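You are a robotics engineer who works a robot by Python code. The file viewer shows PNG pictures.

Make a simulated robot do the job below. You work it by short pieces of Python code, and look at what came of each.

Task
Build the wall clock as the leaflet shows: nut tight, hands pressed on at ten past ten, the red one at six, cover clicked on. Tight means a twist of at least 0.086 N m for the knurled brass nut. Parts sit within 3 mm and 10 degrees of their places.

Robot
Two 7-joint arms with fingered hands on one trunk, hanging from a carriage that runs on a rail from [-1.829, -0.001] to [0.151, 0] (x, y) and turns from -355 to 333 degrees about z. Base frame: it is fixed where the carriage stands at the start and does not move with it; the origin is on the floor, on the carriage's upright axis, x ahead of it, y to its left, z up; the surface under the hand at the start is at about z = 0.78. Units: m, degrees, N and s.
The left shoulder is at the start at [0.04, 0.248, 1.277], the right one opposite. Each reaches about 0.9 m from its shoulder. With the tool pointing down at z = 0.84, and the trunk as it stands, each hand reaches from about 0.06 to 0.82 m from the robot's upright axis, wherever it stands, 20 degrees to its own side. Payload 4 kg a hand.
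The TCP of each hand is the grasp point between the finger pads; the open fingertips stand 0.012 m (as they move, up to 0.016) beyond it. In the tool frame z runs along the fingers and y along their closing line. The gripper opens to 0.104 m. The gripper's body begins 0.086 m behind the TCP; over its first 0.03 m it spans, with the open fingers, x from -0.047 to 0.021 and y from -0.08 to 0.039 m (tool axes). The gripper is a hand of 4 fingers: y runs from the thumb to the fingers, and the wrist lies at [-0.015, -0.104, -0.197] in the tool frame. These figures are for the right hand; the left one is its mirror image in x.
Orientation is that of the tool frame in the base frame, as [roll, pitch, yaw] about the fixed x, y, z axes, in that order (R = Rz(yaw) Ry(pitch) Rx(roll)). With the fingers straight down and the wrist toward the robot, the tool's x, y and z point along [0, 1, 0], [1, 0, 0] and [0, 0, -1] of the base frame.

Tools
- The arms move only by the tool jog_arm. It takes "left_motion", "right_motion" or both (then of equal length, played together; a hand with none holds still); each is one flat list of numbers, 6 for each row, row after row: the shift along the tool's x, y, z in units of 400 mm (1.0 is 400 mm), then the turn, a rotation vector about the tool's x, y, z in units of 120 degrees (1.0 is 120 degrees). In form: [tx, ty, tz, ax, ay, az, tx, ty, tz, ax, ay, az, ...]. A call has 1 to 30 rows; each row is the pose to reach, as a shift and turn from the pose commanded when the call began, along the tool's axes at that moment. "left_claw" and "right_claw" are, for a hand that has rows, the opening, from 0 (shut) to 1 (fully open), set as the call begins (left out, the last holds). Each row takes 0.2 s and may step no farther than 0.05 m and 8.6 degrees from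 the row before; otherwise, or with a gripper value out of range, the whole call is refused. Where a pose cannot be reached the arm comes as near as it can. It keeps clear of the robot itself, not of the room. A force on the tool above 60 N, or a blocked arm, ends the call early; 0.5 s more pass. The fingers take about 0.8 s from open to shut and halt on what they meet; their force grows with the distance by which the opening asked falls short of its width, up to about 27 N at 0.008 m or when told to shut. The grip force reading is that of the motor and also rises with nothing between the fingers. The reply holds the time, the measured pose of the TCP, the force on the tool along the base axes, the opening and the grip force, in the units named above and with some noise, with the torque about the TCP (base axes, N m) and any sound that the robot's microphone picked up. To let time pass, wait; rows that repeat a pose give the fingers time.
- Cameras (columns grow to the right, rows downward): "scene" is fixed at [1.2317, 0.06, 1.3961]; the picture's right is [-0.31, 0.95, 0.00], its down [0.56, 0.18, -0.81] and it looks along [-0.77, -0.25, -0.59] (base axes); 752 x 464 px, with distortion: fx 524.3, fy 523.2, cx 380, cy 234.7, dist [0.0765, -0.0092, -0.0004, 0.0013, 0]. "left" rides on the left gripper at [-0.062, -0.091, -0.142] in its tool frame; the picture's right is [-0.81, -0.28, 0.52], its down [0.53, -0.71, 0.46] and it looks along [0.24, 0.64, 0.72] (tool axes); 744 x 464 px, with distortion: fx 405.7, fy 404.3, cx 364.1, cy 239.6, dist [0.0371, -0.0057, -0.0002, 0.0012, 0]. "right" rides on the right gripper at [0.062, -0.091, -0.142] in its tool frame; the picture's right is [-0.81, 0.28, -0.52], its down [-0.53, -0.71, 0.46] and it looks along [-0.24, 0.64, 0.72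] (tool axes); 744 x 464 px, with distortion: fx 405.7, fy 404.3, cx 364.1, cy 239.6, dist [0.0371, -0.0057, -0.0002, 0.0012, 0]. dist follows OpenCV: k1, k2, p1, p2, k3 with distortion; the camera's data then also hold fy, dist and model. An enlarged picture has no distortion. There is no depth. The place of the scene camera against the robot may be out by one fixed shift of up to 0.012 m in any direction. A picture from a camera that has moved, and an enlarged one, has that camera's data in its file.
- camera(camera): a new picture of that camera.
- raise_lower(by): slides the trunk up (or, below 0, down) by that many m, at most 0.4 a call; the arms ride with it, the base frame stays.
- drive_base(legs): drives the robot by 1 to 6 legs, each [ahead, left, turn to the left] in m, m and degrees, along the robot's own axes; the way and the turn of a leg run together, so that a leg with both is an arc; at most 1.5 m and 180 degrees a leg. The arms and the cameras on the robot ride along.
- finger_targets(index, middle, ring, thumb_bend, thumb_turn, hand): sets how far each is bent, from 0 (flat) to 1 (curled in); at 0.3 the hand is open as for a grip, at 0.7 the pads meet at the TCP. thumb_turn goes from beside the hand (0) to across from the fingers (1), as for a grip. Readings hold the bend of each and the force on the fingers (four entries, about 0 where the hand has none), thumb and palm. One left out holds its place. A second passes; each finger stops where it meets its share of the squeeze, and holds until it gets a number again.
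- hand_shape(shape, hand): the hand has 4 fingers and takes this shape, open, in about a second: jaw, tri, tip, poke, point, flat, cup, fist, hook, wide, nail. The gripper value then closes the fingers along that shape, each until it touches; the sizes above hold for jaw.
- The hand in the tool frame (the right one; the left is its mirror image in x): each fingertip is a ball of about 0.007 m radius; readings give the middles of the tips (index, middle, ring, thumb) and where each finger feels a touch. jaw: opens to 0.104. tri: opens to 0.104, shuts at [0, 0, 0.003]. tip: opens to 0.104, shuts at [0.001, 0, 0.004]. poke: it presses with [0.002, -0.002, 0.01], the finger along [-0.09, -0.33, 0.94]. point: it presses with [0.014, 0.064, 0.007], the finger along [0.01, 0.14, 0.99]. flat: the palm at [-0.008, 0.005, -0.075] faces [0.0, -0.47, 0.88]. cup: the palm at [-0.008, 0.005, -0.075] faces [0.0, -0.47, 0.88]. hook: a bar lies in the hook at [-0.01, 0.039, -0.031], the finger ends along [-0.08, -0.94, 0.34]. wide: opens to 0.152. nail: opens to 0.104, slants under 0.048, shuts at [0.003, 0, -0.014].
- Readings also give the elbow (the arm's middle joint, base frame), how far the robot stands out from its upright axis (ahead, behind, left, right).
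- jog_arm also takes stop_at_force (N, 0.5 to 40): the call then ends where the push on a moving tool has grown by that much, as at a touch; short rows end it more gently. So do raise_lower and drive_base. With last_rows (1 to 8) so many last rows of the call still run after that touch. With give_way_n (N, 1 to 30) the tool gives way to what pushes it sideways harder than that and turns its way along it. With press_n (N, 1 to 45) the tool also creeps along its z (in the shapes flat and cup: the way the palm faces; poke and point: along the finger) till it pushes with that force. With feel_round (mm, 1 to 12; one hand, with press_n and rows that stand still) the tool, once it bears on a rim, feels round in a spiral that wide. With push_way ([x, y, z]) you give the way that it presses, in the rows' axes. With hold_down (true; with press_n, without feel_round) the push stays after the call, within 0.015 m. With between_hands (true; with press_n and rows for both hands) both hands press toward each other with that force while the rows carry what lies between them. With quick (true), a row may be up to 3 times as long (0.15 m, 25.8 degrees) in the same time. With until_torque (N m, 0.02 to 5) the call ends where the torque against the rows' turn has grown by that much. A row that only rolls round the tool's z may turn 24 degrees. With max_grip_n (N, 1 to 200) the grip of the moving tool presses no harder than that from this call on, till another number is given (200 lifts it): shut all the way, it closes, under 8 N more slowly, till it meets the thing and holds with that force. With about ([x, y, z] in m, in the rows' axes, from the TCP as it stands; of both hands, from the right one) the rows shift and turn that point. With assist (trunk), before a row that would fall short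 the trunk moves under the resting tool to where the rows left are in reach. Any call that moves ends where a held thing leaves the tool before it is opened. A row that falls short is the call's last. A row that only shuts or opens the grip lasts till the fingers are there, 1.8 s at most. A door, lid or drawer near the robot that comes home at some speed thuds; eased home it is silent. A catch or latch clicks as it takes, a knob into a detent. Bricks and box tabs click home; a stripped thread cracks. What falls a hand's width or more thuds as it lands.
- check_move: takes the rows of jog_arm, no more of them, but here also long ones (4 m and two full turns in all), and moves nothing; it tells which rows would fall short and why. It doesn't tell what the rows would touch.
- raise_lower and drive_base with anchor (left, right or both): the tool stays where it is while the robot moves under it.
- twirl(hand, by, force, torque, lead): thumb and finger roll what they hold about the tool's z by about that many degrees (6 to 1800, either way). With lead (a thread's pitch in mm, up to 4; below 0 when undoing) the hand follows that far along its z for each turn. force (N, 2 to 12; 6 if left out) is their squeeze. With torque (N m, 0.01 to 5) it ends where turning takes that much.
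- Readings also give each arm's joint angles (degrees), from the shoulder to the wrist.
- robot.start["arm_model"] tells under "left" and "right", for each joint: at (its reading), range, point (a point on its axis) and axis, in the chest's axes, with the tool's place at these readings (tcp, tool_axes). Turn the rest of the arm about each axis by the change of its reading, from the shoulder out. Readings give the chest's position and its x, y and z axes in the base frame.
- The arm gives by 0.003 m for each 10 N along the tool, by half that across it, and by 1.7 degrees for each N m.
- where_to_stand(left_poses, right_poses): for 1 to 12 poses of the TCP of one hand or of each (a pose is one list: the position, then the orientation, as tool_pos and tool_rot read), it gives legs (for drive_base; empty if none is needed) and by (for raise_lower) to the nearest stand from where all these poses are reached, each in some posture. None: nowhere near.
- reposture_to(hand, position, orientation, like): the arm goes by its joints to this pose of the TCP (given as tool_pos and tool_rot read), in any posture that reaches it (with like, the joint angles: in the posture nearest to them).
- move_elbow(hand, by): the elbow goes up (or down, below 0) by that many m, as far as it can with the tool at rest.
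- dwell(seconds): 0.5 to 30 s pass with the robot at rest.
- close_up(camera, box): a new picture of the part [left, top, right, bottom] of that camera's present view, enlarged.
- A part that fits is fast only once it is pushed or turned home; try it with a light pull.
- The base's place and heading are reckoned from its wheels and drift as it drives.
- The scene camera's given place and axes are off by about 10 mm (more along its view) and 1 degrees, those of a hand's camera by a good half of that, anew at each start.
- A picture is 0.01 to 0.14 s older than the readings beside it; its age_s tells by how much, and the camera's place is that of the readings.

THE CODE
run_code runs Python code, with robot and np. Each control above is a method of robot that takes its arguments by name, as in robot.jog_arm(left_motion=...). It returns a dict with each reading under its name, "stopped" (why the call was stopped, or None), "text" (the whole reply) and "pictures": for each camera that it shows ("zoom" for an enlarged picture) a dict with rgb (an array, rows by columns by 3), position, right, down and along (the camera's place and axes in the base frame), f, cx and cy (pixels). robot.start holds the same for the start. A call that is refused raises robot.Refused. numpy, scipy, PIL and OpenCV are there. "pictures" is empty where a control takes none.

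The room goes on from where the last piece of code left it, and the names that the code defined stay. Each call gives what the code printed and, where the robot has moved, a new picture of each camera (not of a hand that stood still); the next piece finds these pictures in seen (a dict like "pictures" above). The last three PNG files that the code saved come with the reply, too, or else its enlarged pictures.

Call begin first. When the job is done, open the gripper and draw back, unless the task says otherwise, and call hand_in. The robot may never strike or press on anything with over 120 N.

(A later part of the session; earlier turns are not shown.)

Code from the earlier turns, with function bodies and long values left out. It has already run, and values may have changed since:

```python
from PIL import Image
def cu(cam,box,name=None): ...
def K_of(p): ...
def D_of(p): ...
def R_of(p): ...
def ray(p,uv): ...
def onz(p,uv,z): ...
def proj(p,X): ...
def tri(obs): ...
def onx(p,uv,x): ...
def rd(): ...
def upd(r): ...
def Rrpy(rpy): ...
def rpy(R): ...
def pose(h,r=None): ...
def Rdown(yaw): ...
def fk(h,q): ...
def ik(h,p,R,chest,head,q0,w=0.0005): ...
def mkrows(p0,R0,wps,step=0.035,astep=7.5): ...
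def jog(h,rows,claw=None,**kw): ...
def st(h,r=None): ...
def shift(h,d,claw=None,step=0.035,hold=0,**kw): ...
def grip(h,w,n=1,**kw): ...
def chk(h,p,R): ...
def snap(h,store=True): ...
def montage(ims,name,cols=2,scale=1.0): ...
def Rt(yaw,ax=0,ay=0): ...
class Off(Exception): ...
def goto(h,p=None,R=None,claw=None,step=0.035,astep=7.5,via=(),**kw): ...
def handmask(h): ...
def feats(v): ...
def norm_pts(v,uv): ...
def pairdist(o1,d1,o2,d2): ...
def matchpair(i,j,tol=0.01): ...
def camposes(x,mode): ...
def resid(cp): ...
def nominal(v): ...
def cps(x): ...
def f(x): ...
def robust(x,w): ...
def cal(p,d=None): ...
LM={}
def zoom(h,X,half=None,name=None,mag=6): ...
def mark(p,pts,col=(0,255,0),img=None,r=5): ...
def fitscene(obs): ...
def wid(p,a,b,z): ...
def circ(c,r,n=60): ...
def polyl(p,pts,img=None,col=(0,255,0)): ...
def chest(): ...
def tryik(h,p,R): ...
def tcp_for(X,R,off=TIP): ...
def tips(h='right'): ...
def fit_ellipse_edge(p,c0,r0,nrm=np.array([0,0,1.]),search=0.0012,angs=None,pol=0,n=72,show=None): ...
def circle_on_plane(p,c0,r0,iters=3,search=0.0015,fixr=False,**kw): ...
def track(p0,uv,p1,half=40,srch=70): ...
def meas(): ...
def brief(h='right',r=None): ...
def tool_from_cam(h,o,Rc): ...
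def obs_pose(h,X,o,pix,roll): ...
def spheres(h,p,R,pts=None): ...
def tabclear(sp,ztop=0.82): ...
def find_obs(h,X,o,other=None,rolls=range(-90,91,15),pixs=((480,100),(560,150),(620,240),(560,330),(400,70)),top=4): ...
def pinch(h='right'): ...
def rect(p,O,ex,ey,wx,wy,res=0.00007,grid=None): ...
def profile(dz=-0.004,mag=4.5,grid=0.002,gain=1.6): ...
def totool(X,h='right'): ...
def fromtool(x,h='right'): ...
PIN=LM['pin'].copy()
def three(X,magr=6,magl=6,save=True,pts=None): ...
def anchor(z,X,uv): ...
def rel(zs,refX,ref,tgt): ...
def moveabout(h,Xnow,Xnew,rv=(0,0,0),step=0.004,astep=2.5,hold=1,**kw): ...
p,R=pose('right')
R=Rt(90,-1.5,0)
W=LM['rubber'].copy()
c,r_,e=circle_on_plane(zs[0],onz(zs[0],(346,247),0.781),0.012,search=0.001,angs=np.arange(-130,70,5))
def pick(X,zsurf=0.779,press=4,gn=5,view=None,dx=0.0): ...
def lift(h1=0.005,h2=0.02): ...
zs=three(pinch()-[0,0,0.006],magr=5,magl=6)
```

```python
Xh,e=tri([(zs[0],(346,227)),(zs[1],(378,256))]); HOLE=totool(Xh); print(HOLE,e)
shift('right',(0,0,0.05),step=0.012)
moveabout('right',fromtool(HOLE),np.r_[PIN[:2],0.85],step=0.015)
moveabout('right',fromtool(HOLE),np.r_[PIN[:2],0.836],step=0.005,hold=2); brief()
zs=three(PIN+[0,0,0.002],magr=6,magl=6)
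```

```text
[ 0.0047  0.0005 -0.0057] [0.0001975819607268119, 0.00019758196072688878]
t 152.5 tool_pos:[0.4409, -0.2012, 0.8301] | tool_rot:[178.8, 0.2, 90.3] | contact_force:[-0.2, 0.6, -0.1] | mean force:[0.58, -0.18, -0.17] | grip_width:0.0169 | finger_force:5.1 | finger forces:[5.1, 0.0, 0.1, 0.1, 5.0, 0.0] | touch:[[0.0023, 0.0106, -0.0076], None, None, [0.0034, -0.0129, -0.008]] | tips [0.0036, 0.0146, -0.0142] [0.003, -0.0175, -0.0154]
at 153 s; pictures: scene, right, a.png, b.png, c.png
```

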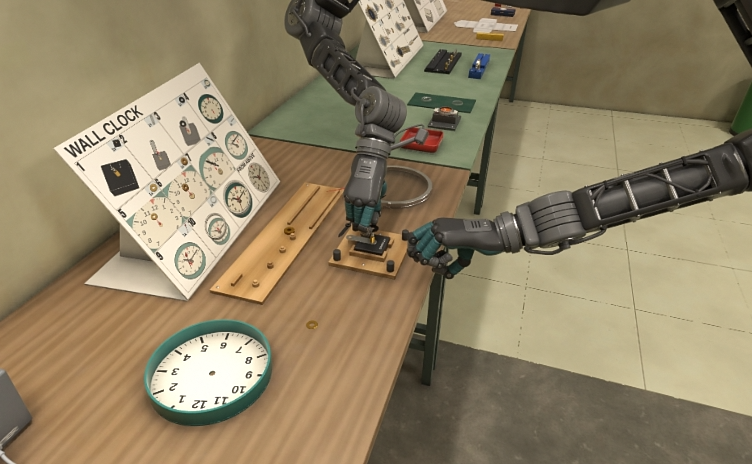

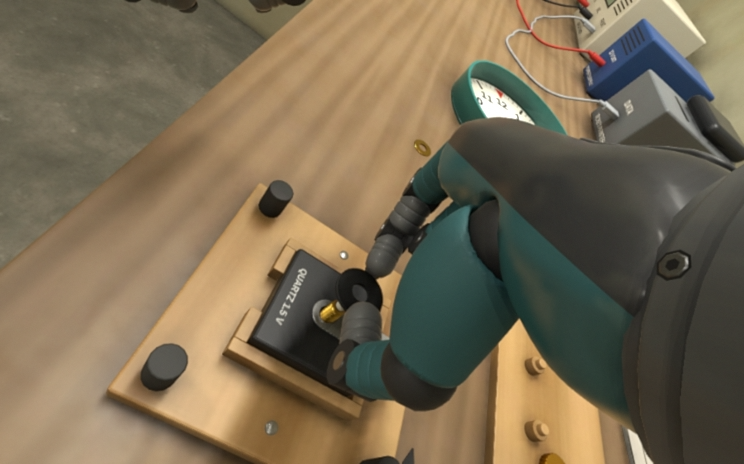

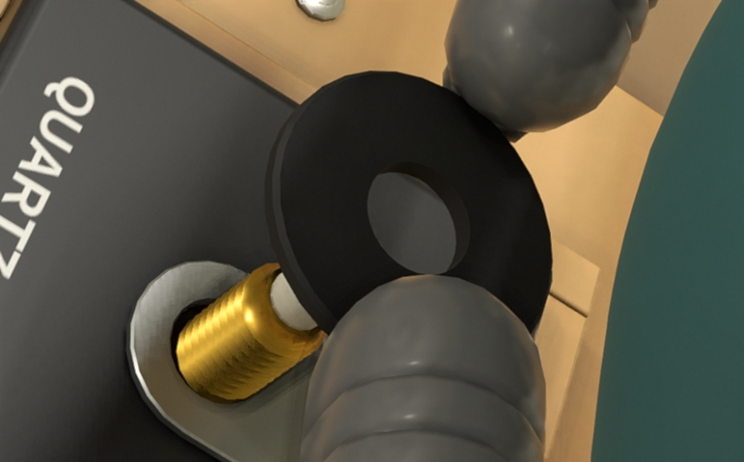

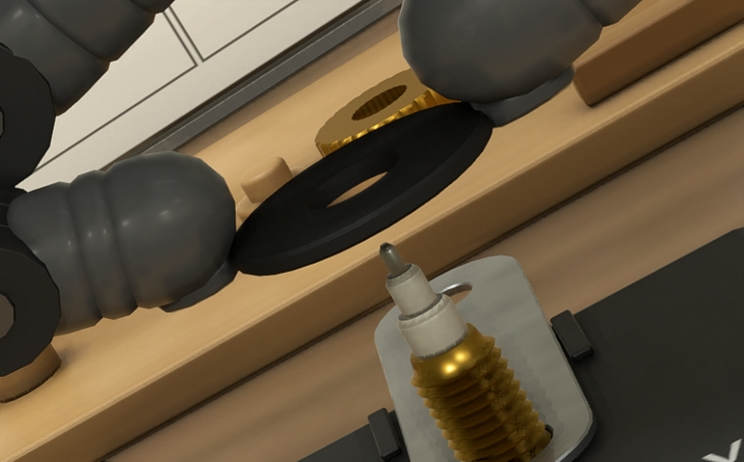

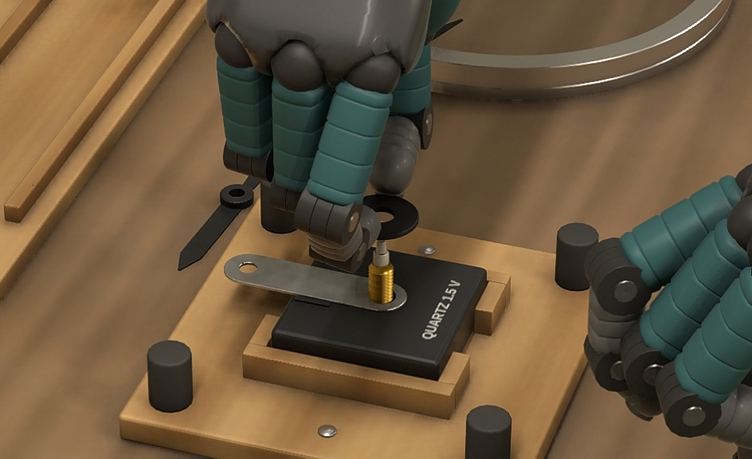

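```python
za=[zs[0],anchor(zs[1],PIN,(386,246))]
Xh,e=tri([(za[0],(412,224)),(za[1],(358,189))]); print((Xh-PIN)*1000,e)
moveabout('right',Xh,np.r_[PIN[:2],0.8205],(-2,0,0),step=0.004,hold=2); brief()
zs=three(PIN+[0,0,-0.008],magr=6,magl=6)
```

```text
[-0.1988 -1.3561  5.9299] [0.00021113311752581982, 0.0002111331175258383]
t 153.9 tool_pos:[0.443, -0.1988, 0.8139] | tool_rot:[178.7, 2.1, 90.4] | contact_force:[0.2, -0.6, -0.3] | mean force:[-0.3, -0.18, -0.06] | grip_width:0.0158 | finger_force:4.8 | finger forces:[4.9, 0.0, 0.0, 0.0, 4.7, 0.0] | touch:[[0.0019, 0.0112, -0.0064], None, None, [0.0039, -0.0127, -0.0085]] | tips [0.0028, 0.0152, -0.0131] [0.0027, -0.0167, -0.0146]
at 154 s; pictures: scene, right, a.png, b.png, c.png
```

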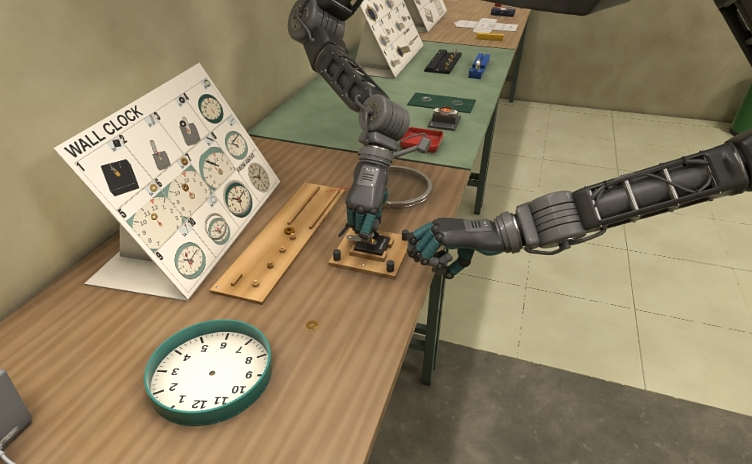

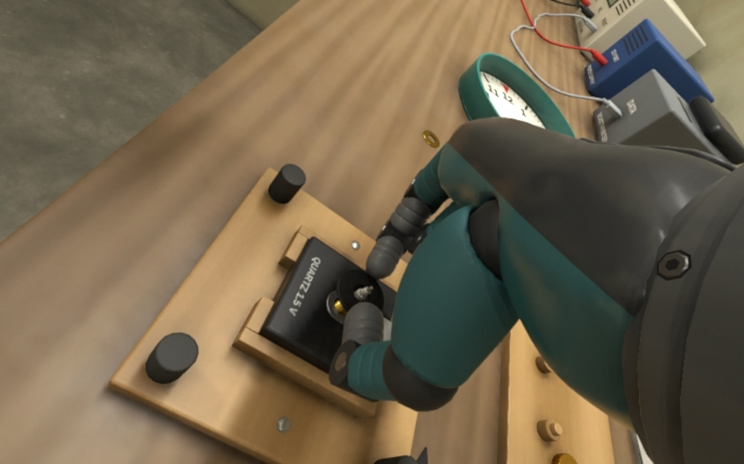

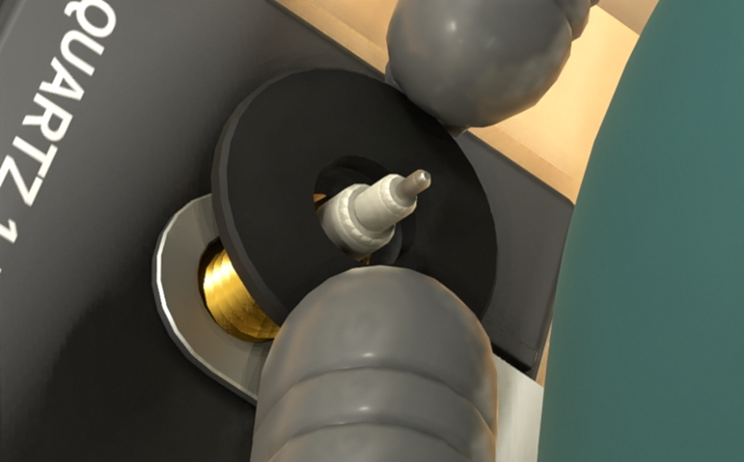

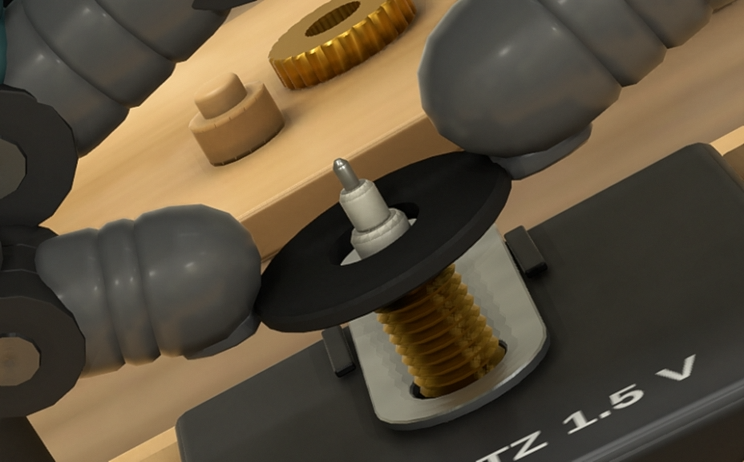

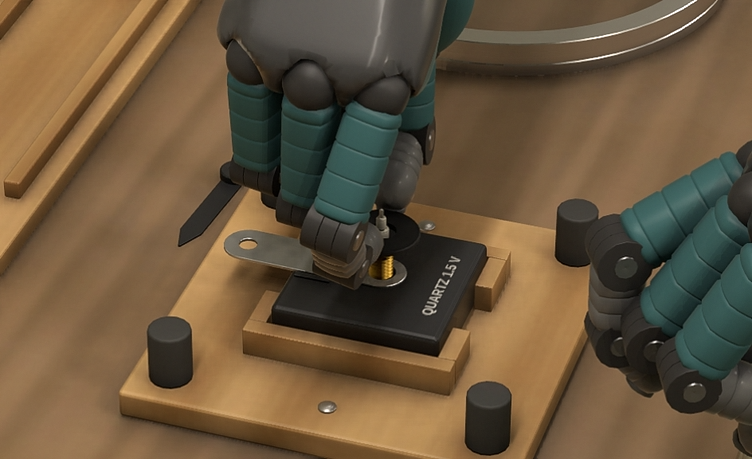

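```python
Xh=rel(zs[:2],PIN,[(424,178),(340,163)],[(364,210),(376,234)])
Xh2=rel(zs[:2],PIN,[(424,178),(340,163)],[(355,215),(384,243)])
Xm=(Xh+Xh2)/2
p,R=pose('right'); d=np.r_[PIN[:2]-Xm[:2],0]
r=jog('right',mkrows(p,R,[(p+d+[0,0,-0.001],R),(p+d+[0,0,-0.008],R),(p+d+[0,0,-0.008],R)],step=0.0015),stop_at_force=2.0); brief()
zs=three(PIN+[0,0,-0.014],magr=6,magl=6)
```

```text
rel mm [ 0.47  0.27 -7.79] res [0.06 0.06]
rel mm [ 0.33  0.4  -8.86] res [0.14 0.14]
STOPPED: stopped in row 5 (right hand): the force on the tool changed by as much as was asked; the commanded pose now lies on the row's line, as far along as the tool got
t 155.4 tool_pos:[0.4418, -0.2002, 0.8125] | tool_rot:[178.7, 2.1, 90.4] | contact_force:[0.3, -0.1, 0.0] | grip_width:0.017 | finger_force:3.3 | finger forces:[3.7, 0.0, 0.0, 0.0, 3.3, 0.0] | touch:[[0.0013, 0.0096, -0.007], None, None, [0.0045, -0.0119, -0.0079]] | tips [0.0028, 0.0152, -0.0131] [0.0021, -0.0175, -0.0166]
   >> stopped in row 5 (right hand): the force on the tool changed by as much as was asked; the commanded pose now lies on the row's line, as far along as the tool got
at 155 s; pictures: scene, a.png, b.png, c.png
```

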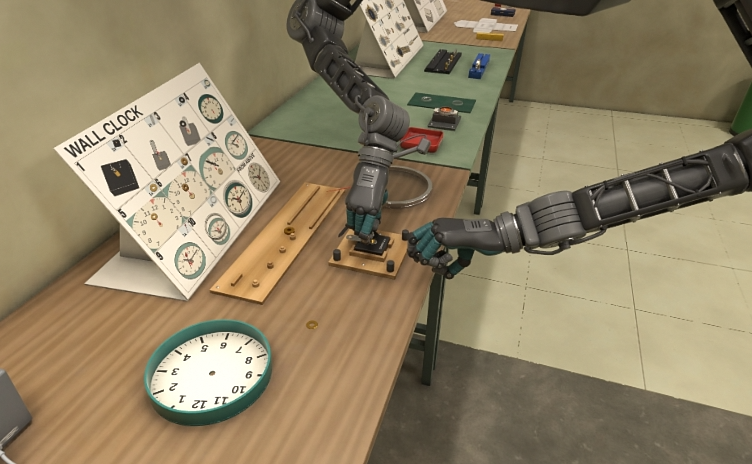

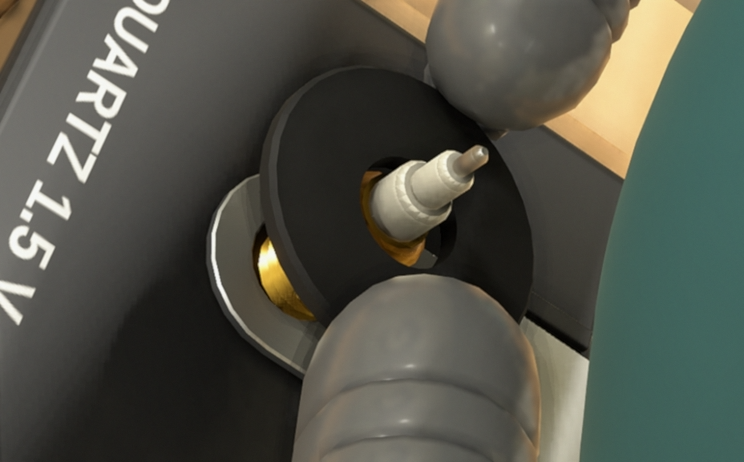

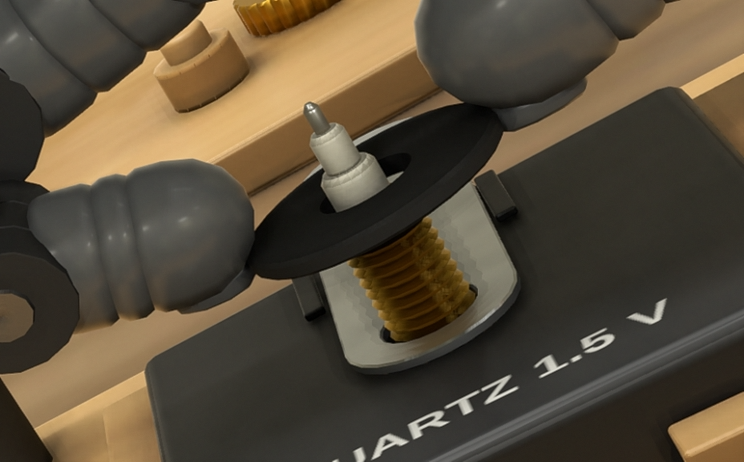

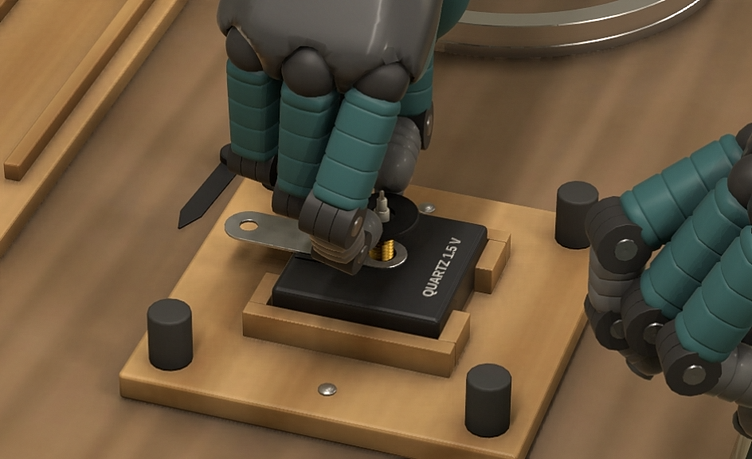

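```python
Xh=rel(zs[:2],PIN,[(481,153),(310,107)],[(409,212),(365,183)])
Xh2=rel(zs[:2],PIN,[(481,153),(310,107)],[(397,212),(378,190)])
Xm=(Xh+Xh2)/2
p,R=pose('right'); d=np.r_[PIN[:2]-Xm[:2],0]
r=jog('right',mkrows(p,R,[(p+d,R),(p+d,R)],step=0.0015)); brief()
zs=three(PIN+[0,0,-0.014],magr=6,magl=6)
```

```text
rel mm [-0.74 -0.32 -9.42] res [0.04 0.04]
rel mm [ -1.16   0.43 -10.16] res [0.27 0.27]
t 155.9 tool_pos:[0.4426, -0.2007, 0.8135] | tool_rot:[178.7, 2.1, 90.2] | contact_force:[0.4, -0.3, -0.6] | grip_width:0.017 | finger_force:3.3 | finger forces:[3.5, 0.1, 0.0, 0.1, 3.2, 0.0] | touch:[[0.0013, 0.01, -0.0076], None, None, [0.0051, -0.0119, -0.0076]] | tips [0.0028, 0.0152, -0.0131] [0.0021, -0.0175, -0.0166]
at 156 s; pictures: scene, a.png, b.png, c.png
```

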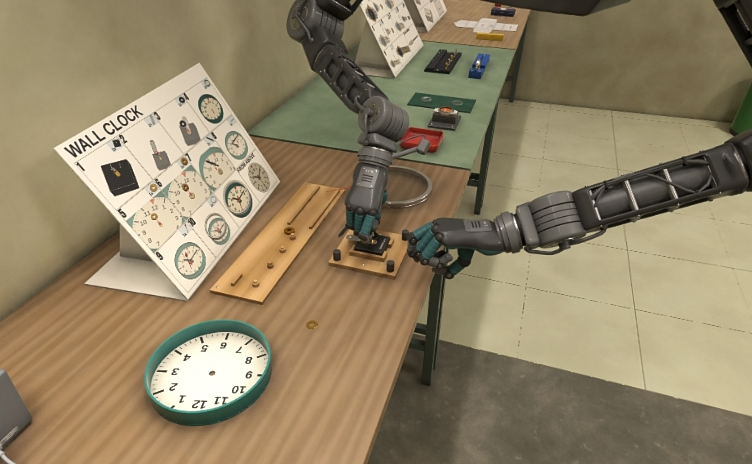

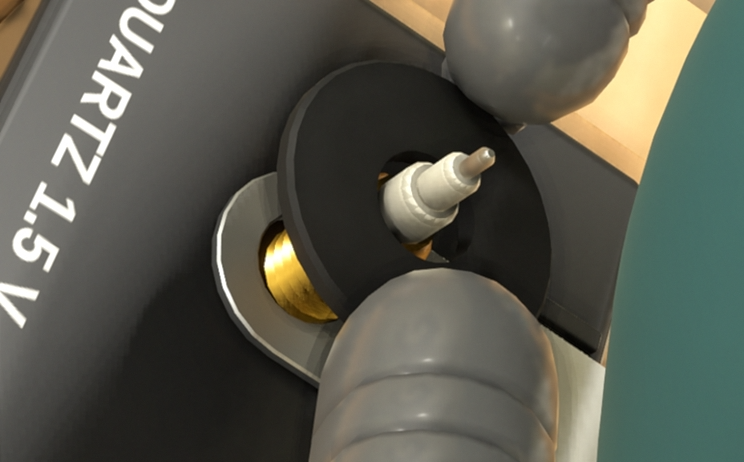

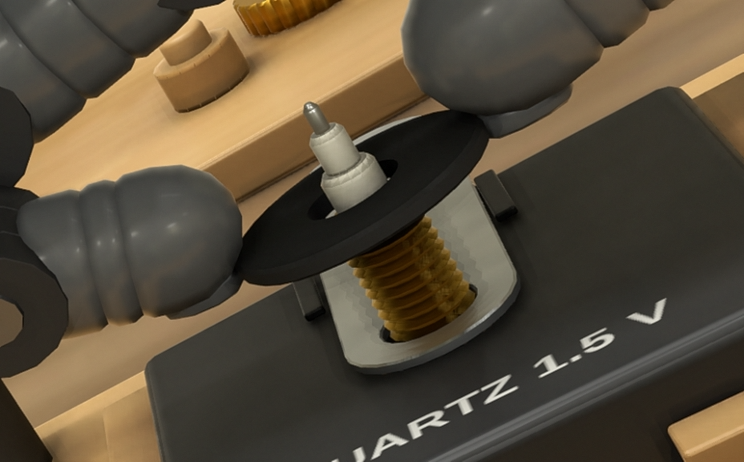

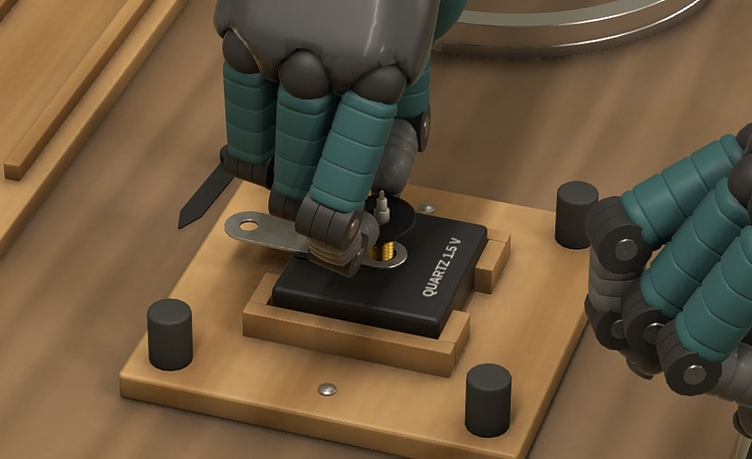

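```python
Xh=rel(zs[:2],PIN,[(488,156),(310,107)],[(427,207),(353,190)])
def spiral_down(d,dz0,dz1,rad=0.0005,n=14,per=6,h='right',**kw):
    p,R=pose(h); w=[(p+np.r_[d[:2],dz0*0.5],R)]
    for i in range(n):
        a=2*np.pi*i/per; w.append((p+np.r_[d[0]+rad*np.cos(a),d[1]+rad*np.sin(a),dz0+(dz1-dz0)*(i+1)/n],R))
    w+=[(p+np.r_[d[:2],dz1],R)]*2
    return jog(h,mkrows(p,R,w,step=0.01),**kw)
d=PIN-Xh
r=spiral_down(d,-0.001,-0.006,rad=0.0005,n=14,stop_at_force=4); brief()
zs=three(PIN+[0,0,-0.014],magr=6,magl=6)
```

```text
rel mm [ 0.49 -1.   -9.67] res [0.02 0.02]
t 159.4 tool_pos:[0.4424, -0.1997, 0.8059] | tool_rot:[178.7, 2.0, 90.4] | contact_force:[0.4, -0.4, 0.0] | grip_width:0.0159 | finger_force:3.2 | finger forces:[3.4, 0.1, 0.0, 0.0, 3.1, 0.0] | touch:[[0.0022, 0.0102, -0.0076], None, None, [0.0032, -0.013, -0.0067]] | tips [0.0027, 0.0142, -0.0126] [0.002, -0.0186, -0.0146]
at 159 s; pictures: scene, right, a.png, b.png, c.png
```

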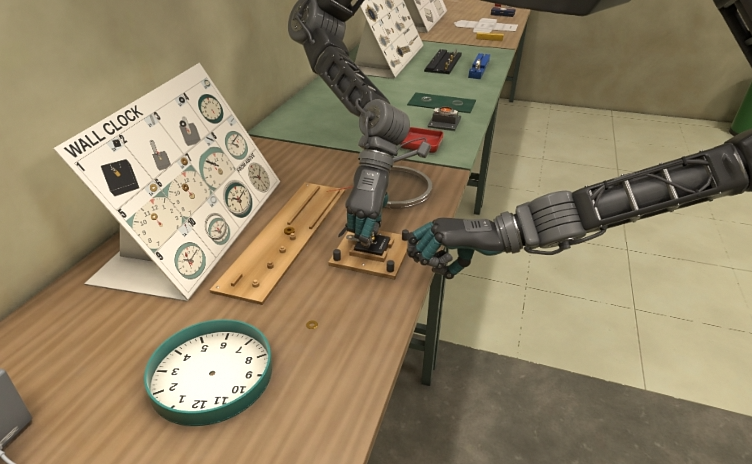

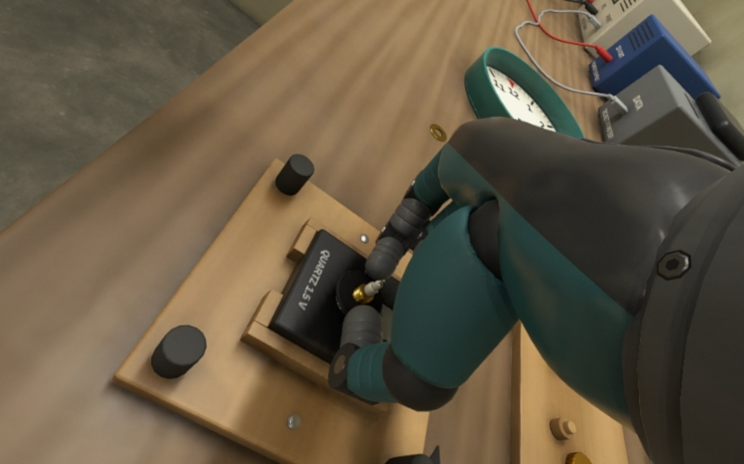

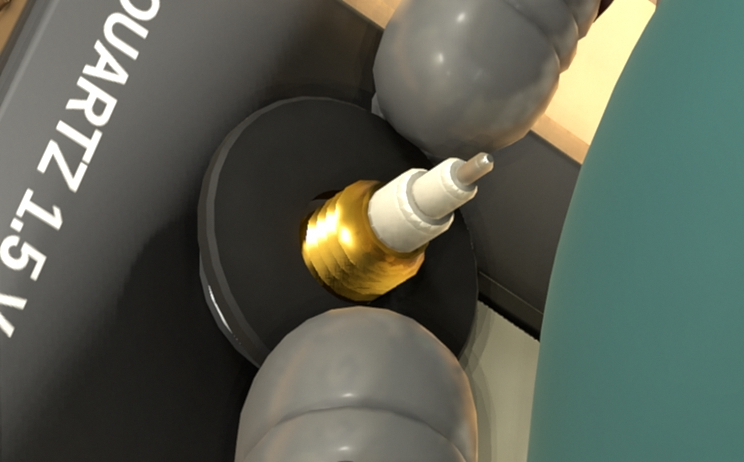

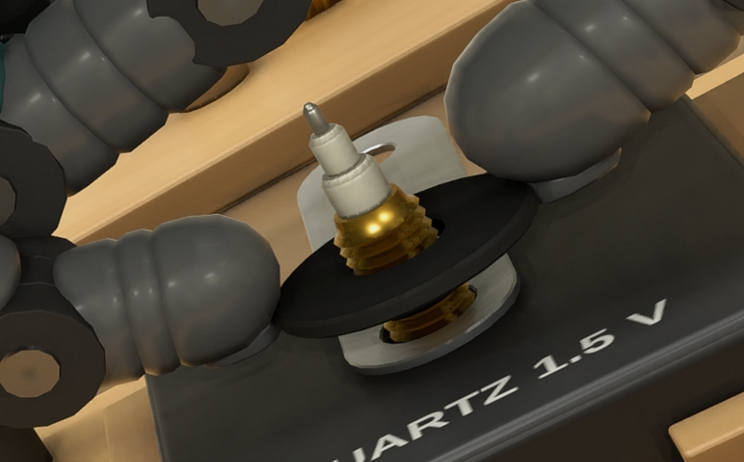

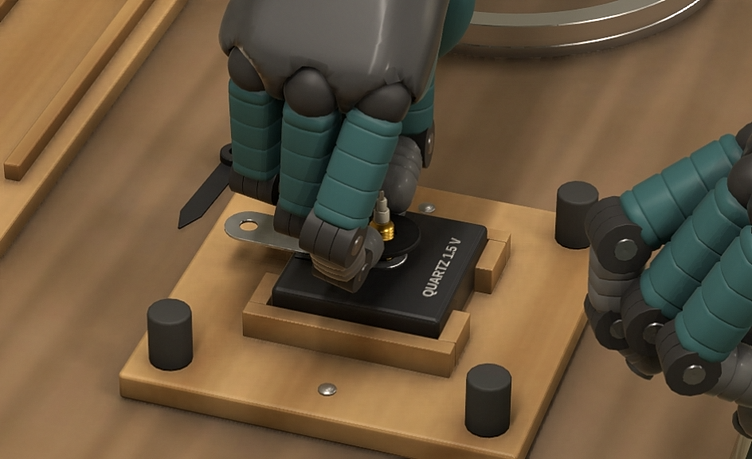

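```python
r=shift('right',(0,0,-0.0055),step=0.0012,hold=1,stop_at_force=2.5); brief()
grip('right',0.028,3); brief()
shift('right',(0,0,0.05),step=0.008); upd(robot.dwell(seconds=0.5))
zs=three(PIN+[0,-0.005,-0.02],magr=5,magl=6)
```

```text
t 160.8 tool_pos:[0.4427, -0.1994, 0.8009] | tool_rot:[178.7, 2.0, 90.4] | contact_force:[1.0, -0.7, -0.3] | grip_width:0.0159 | finger_force:3.0 | finger forces:[3.5, 0.0, 0.0, 0.0, 3.4, 0.0] | touch:[[0.0028, 0.0098, -0.0084], None, None, [0.0019, -0.0134, -0.0073]] | tips [0.0027, 0.0142, -0.0126] [0.002, -0.0186, -0.0146]
t 162.2 tool_pos:[0.4426, -0.1994, 0.8009] | tool_rot:[178.7, 2.0, 90.4] | contact_force:[0.0, -0.3, -0.4] | mean force:[-0.09, 0.04, 0.04] | grip_width:0.0275 | finger_force:0.2 | finger forces:[0.0, 0.0, 0.0, 0.0, 0.1, 0.0] | tips [0.0017, 0.0216, -0.0128] [0.0017, -0.022, -0.0157]
at 165 s; pictures: scene, right, a.png, b.png, c.png
```

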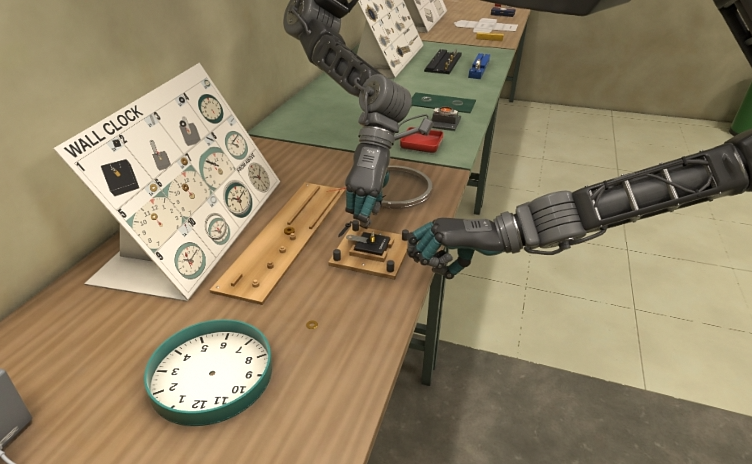

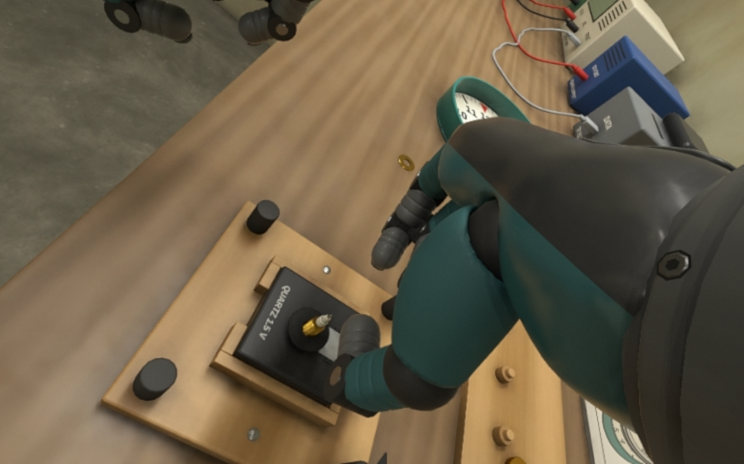

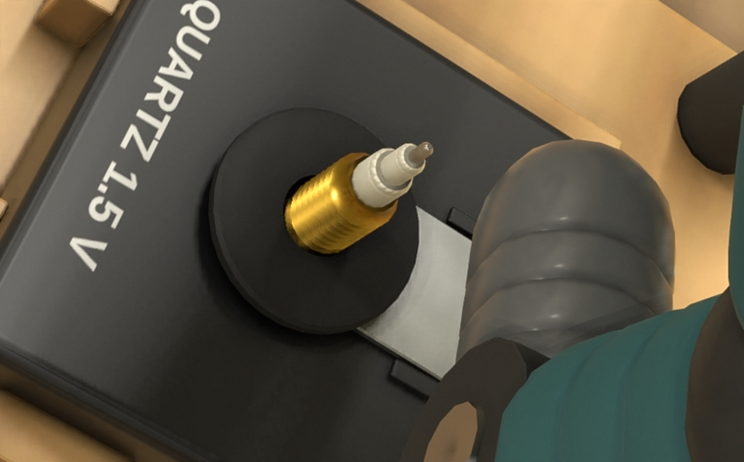

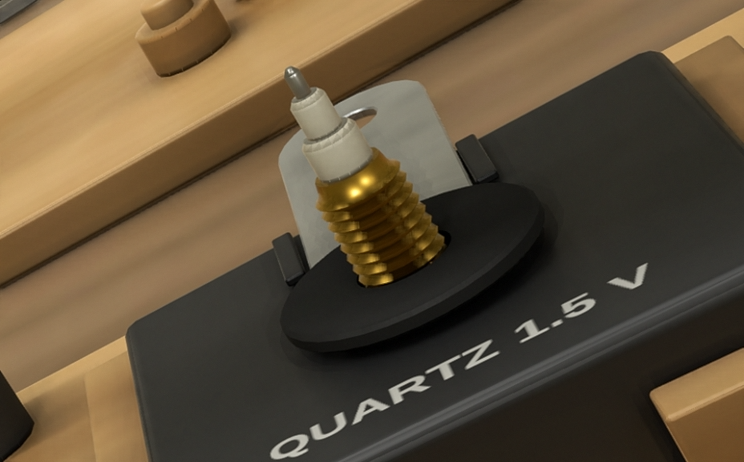

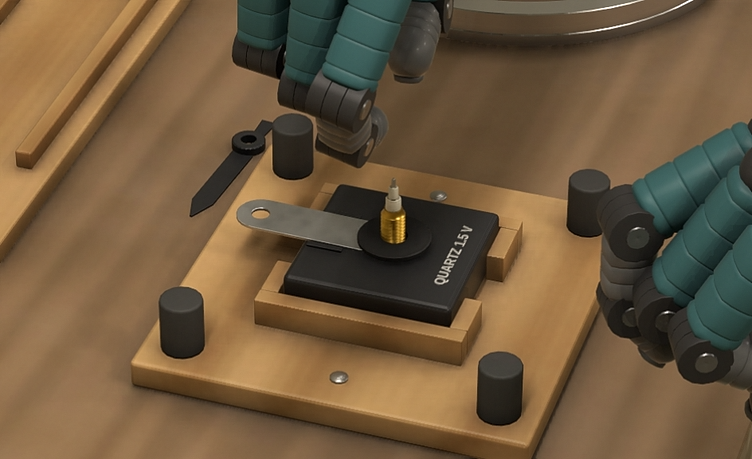

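```python
R=Rt(110,10,0)
tryik('right',(0.355,-0.315,0.86),R)
goto('right',(0.41,-0.26,0.87),Rt(100,5,0)); goto('right',(0.365,-0.315,0.86),R); upd(robot.dwell(seconds=0.5)); st('right')
vh=cal(snap('right'))
zh=zoom('right',(0.38,-0.272,0.781),name='a.png',mag=5)
zm=zoom('right',LM['minute'],name='b.png',mag=5)
zl=zoom('left',LM['hour'],name='c.png',mag=6)
```

```text
right [ 36.  62. -81. 122.  37. -46.  21.] 0.0 0.0 elbow [ 0.0179 -0.5264  1.2034] wrist [ 0.2956 -0.3525  1.0725]
right t 167.3 pos [0.365, -0.3155, 0.8595] rot [-170.1, 0.3, 110.3] F [-0.23, -0.07, 0.08] w 0.0275 gf 0.1 ff [0.0, 0.1, 0.0, 0.0, 0.0, 0.1] q [40.2, 60.9, -85.2, 121.0, 37.0, -45.0, 22.4]
at 167 s; pictures: scene, right, a.png, b.png, c.png
```

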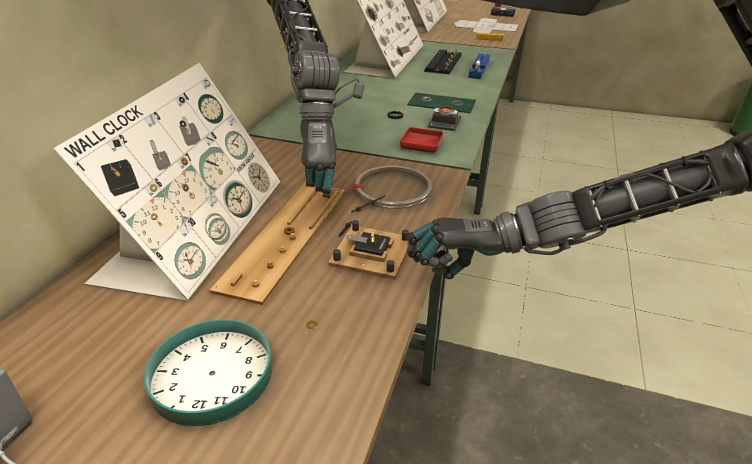

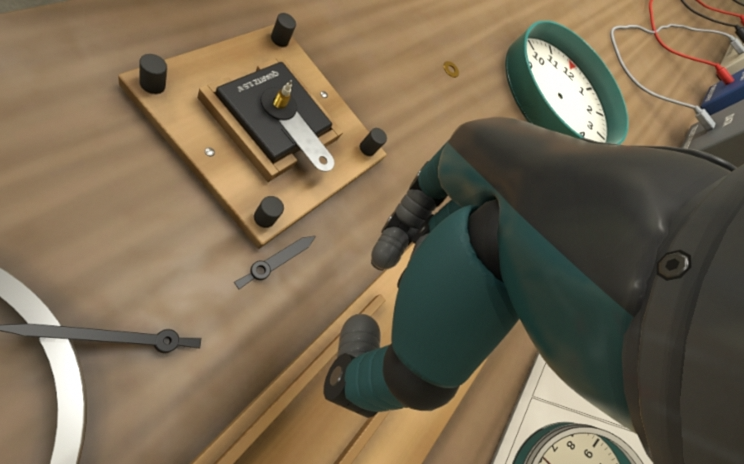

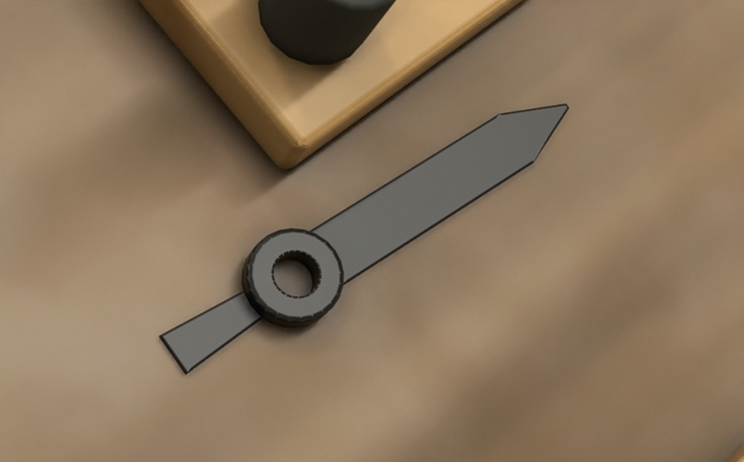

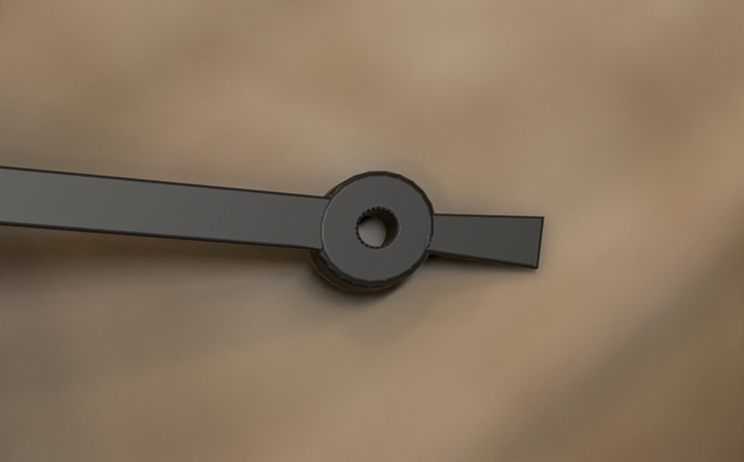

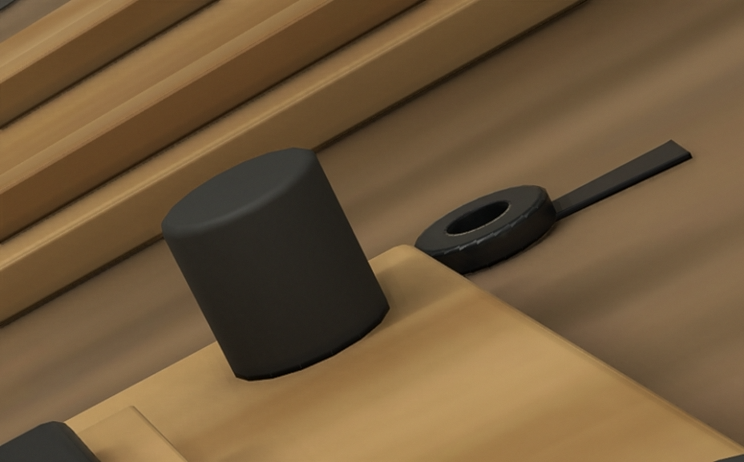

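```python
im=rect(vh,(0.37,-0.28,0.780),[1,0,0],[0,1,0],0.11,0.085,res=0.00025,grid=0.01)
Image.fromarray(im).save('a.png')
Xhub,e=tri([(zh,(293.5,274)),(zl,(478,217))]); print(Xhub,e)
print('corner',onz(zh,(284,168),0.779),onz(zh,(295,143),0.788),tri([(zh,(296,143)),(zl,(405,244))]))
print('tip',onz(zh,(568,105),0.780),'tail',onz(zh,(173,354),0.780),'hub',onz(zh,(293.5,274),0.7825))
print('post',tri([(zl,(238,190)),(vh,(272,206))]))
```

```text
[ 0.3682 -0.2705  0.7824] [8.394199910478747e-05, 8.394199910479205e-05]
corner [ 0.3774 -0.259   0.779 ] [ 0.3769 -0.2582  0.788 ] (array([ 0.3769, -0.2584,  0.7884]), [8.511163661428876e-05, 8.511163661425219e-05])
tip [ 0.4142 -0.2749  0.78  ] tail [ 0.3513 -0.2691  0.78  ] hub [ 0.3681 -0.2705  0.7825]
post (array([ 0.3892, -0.2462,  0.8071]), [7.39269422527131e-05, 7.392694225253423e-05])
at 167 s; pictures: a.png
```

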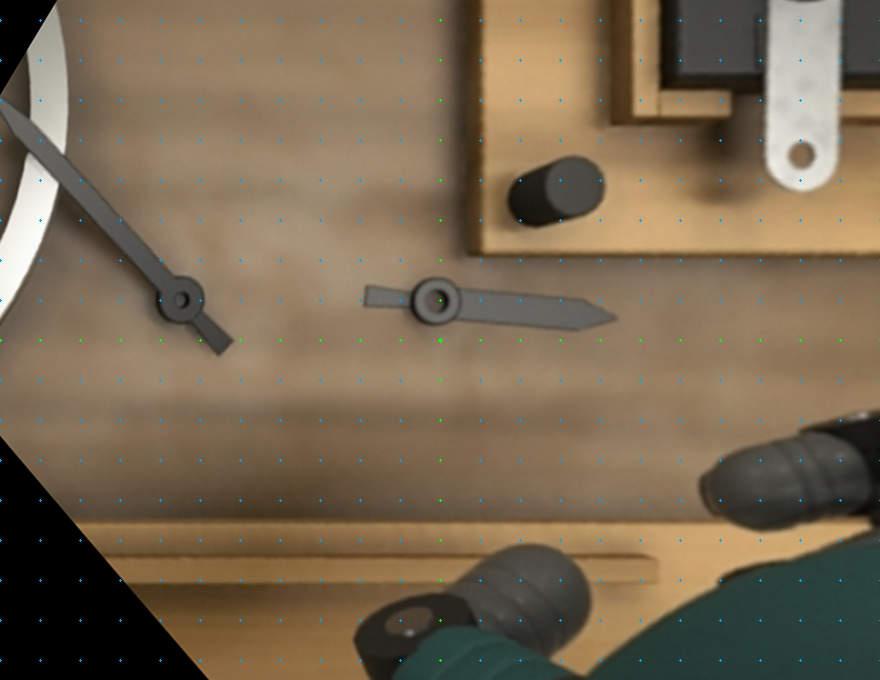

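```python
HUB=np.array([0.3682,-0.2705,0.7824])
R=Rt(14,-1.5,0)
tryik('right',tcp_for(HUB+[0,0,0.005],R),R)
tryik('right',tcp_for(HUB+[0,0,0.06],R),R)
tryik('right',tcp_for((0.57,-0.2,0.79),R),R)
chk('right',tcp_for(HUB+[0,0,0.08],R),R)
tryik('left',tcp_for(HUB+[0,0,0.005],R),R)
```

```text
right [  0.  23. -59. 103. -25. -94. 107.] 0.0 0.0 elbow [ 0.0219 -0.3359  1.0388] wrist [ 0.3244 -0.1689  0.9674]
right [  -2.   24.  -55.  113.  -26. -101.  100.] 0.0 0.0 elbow [ 0.0123 -0.3327  1.0391] wrist [ 0.3244 -0.1689  1.0224]
right [ 30.  -6. -70.  60. -10. -91. 112.] 0.0 0.0 elbow [ 0.2336 -0.2661  1.0739] wrist [ 0.5262 -0.0984  0.97  ]
every row is in reach
right fingertips at the last pose, as now bent (base frame): [[0.374, -0.292, 0.86], [0.358, -0.269, 0.894], [0.34, -0.269, 0.903], [0.363, -0.249, 0.861]]
left [ -8.  -3. -44.  90.  -6. -47.  -2.] 0.0 0.0 elbow [0.263  0.1745 1.0243] wrist [ 0.3534 -0.1617  0.9673]
at 167 s; pictures: scene
```

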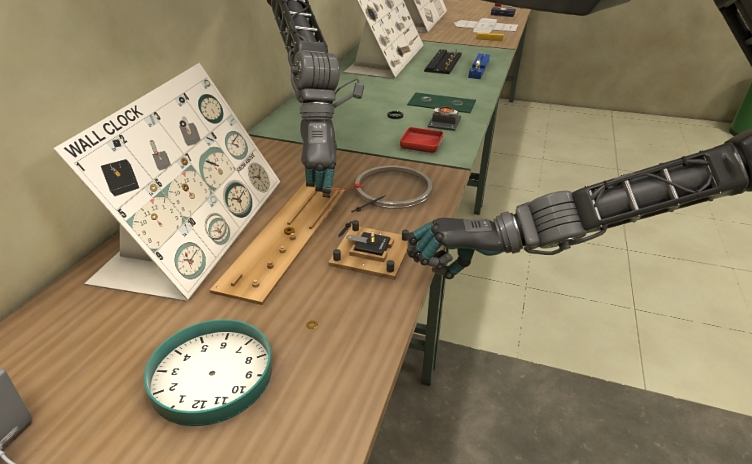

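```python
R=Rt(12,-1.0,0)
goto('right',tcp_for(HUB+[0,0,0.08],R),R,claw=0.018/0.104)
goto('right',tcp_for(HUB+[0,0,0.035],R),R,step=0.015); upd(robot.dwell(seconds=0.5)); st('right')
goto('right',tcp_for(HUB+[0,0,0.019],R),R,step=0.005,stop_at_force=2); upd(robot.dwell(seconds=0.5)); brief(); print(pinch())
zs=three(HUB+[0,0,0.006],magr=4,magl=5,pts=[HUB,pinch()])
```

```text
right t 172.0 pos [0.3646, -0.271, 0.8031] rot [179.1, -0.1, 12.1] F [-0.13, 0.48, 0.04] w 0.0172 gf 0.1 ff [0.0, 0.0, 0.0, 0.1, 0.1, 0.0] q [11.5, 29.1, -70.1, 108.8, -13.2, -102.6, 115.6]
t 173.6 tool_pos:[0.3645, -0.2708, 0.787] | tool_rot:[179.1, 0.4, 12.1] | contact_force:[0.4, 0.6, 0.4] | mean force:[-0.01, 0.03, 0.12] | grip_width:0.0172 | finger_force:0.0 | finger forces:[0.1, 0.0, 0.0, 0.1, 0.0, 0.0] | tips [0.0028, 0.0158, -0.0136] [0.0017, -0.0179, -0.0151]
[ 0.3675 -0.2699  0.8015]
at 174 s; pictures: scene, right, a.png, b.png, c.png
```

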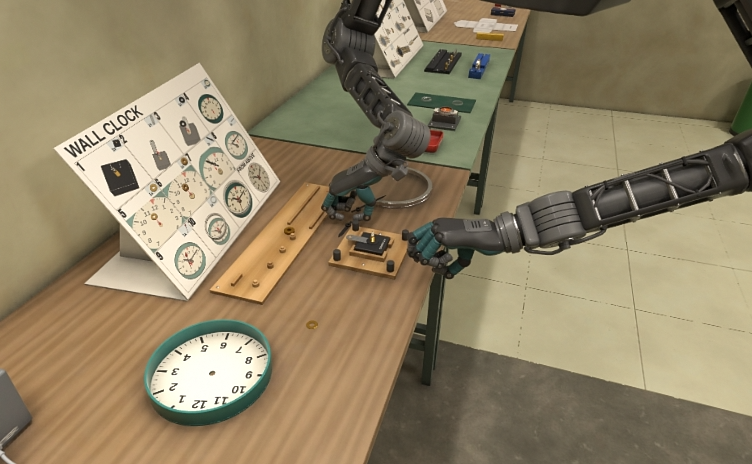

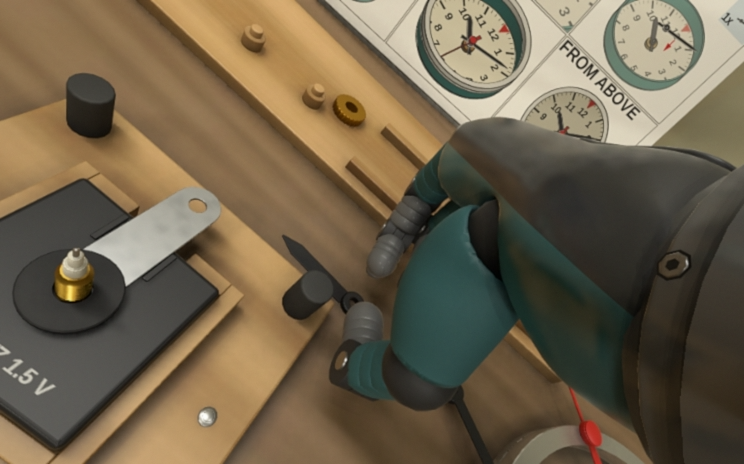

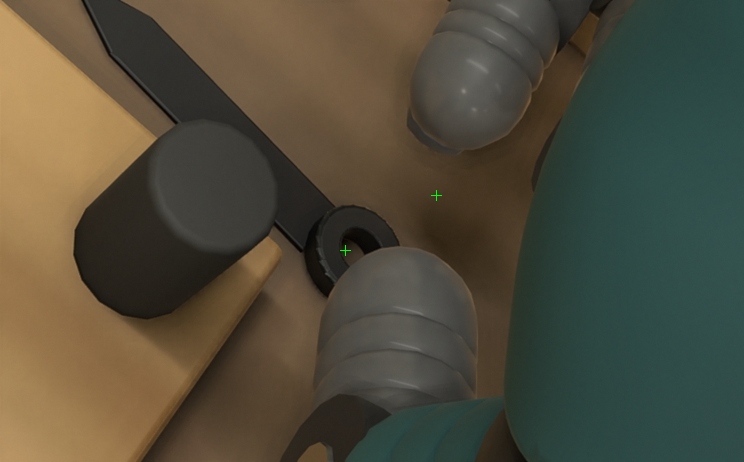

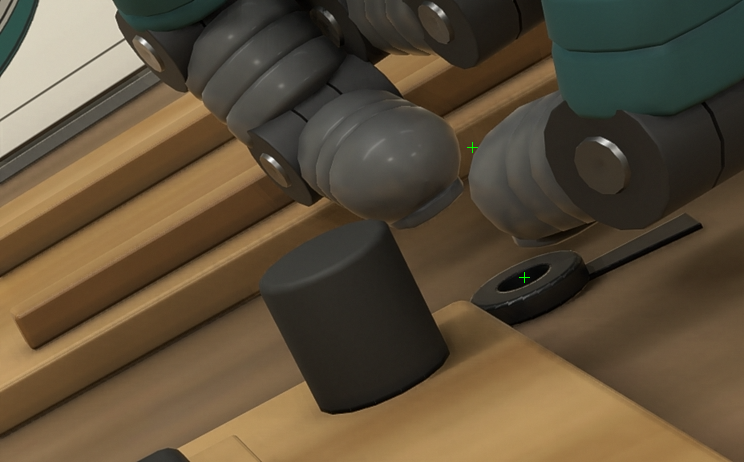

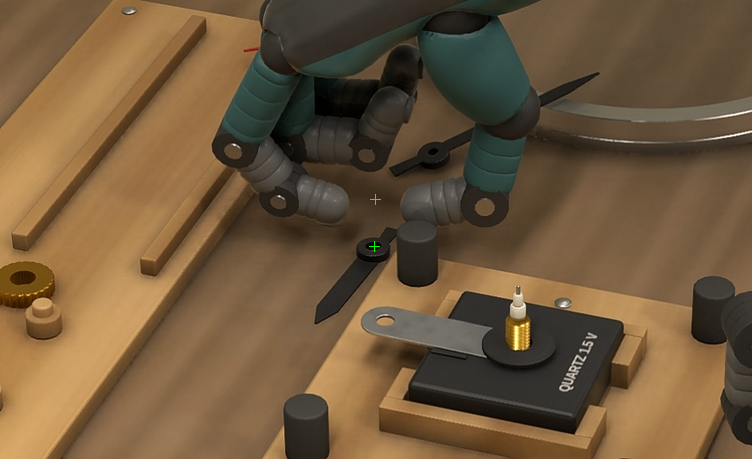

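```python
c=onz(zs[0],(358,249),0.7824); print(c)
c=(c*2+HUB)/3
pick(c,press=3); ok=lift(0.004,0.012)
zs=three(pinch()-[0,0,0.004],magr=5,magl=6)
```

```text
[ 0.367  -0.2719  0.7824]
pinch [ 0.3684 -0.271   0.7893] target [ 0.3674 -0.2714  0.7824]
t 176.2 tool_pos:[0.3667, -0.2733, 0.7729] | tool_rot:[179.1, 0.3, 12.1] | contact_force:[-0.6, -0.6, 3.6] | mean force:[0.02, -0.01, 1.98] | grip_width:0.019 | finger_force:0.0 | finger forces:[1.5, 0.0, 0.1, 0.0, 1.6, 0.1] | touch:[[0.0073, 0.0115, -0.007], None, None, [0.0017, -0.0176, -0.0083]] | tips [0.0022, 0.0156, -0.0134] [0.0017, -0.0179, -0.0151]
t 177.9 tool_pos:[0.3671, -0.2733, 0.7733] | tool_rot:[179.1, 0.3, 12.1] | contact_force:[0.8, 0.0, 4.0] | mean force:[-0.34, -0.23, 3.28] | grip_width:0.0072 | finger_force:5.3 | finger forces:[5.4, 0.0, 0.0, 0.0, 4.1, 0.0] | touch:[[0.0024, 0.0057, -0.0081], None, None, [0.003, -0.0069, -0.0099]] | tips [0.0041, 0.0089, -0.0139] [0.0026, -0.0133, -0.0165]
t 180.5 tool_pos:[0.3644, -0.2738, 0.7876] | tool_rot:[179.0, 0.4, 12.0] | contact_force:[-0.7, -0.2, -0.1] | grip_width:0.0066 | finger_force:5.1 | finger forces:[3.5, 0.1, 0.0, 0.1, 3.8, 0.1] | touch:[[0.0013, 0.0042, -0.0086], None, None, [0.0021, -0.008, -0.0095]] | tips [0.0041, 0.0089, -0.0139] [0.0024, -0.0125, -0.0158]
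at 181 s; pictures: scene, right, a.png, b.png, c.png
```

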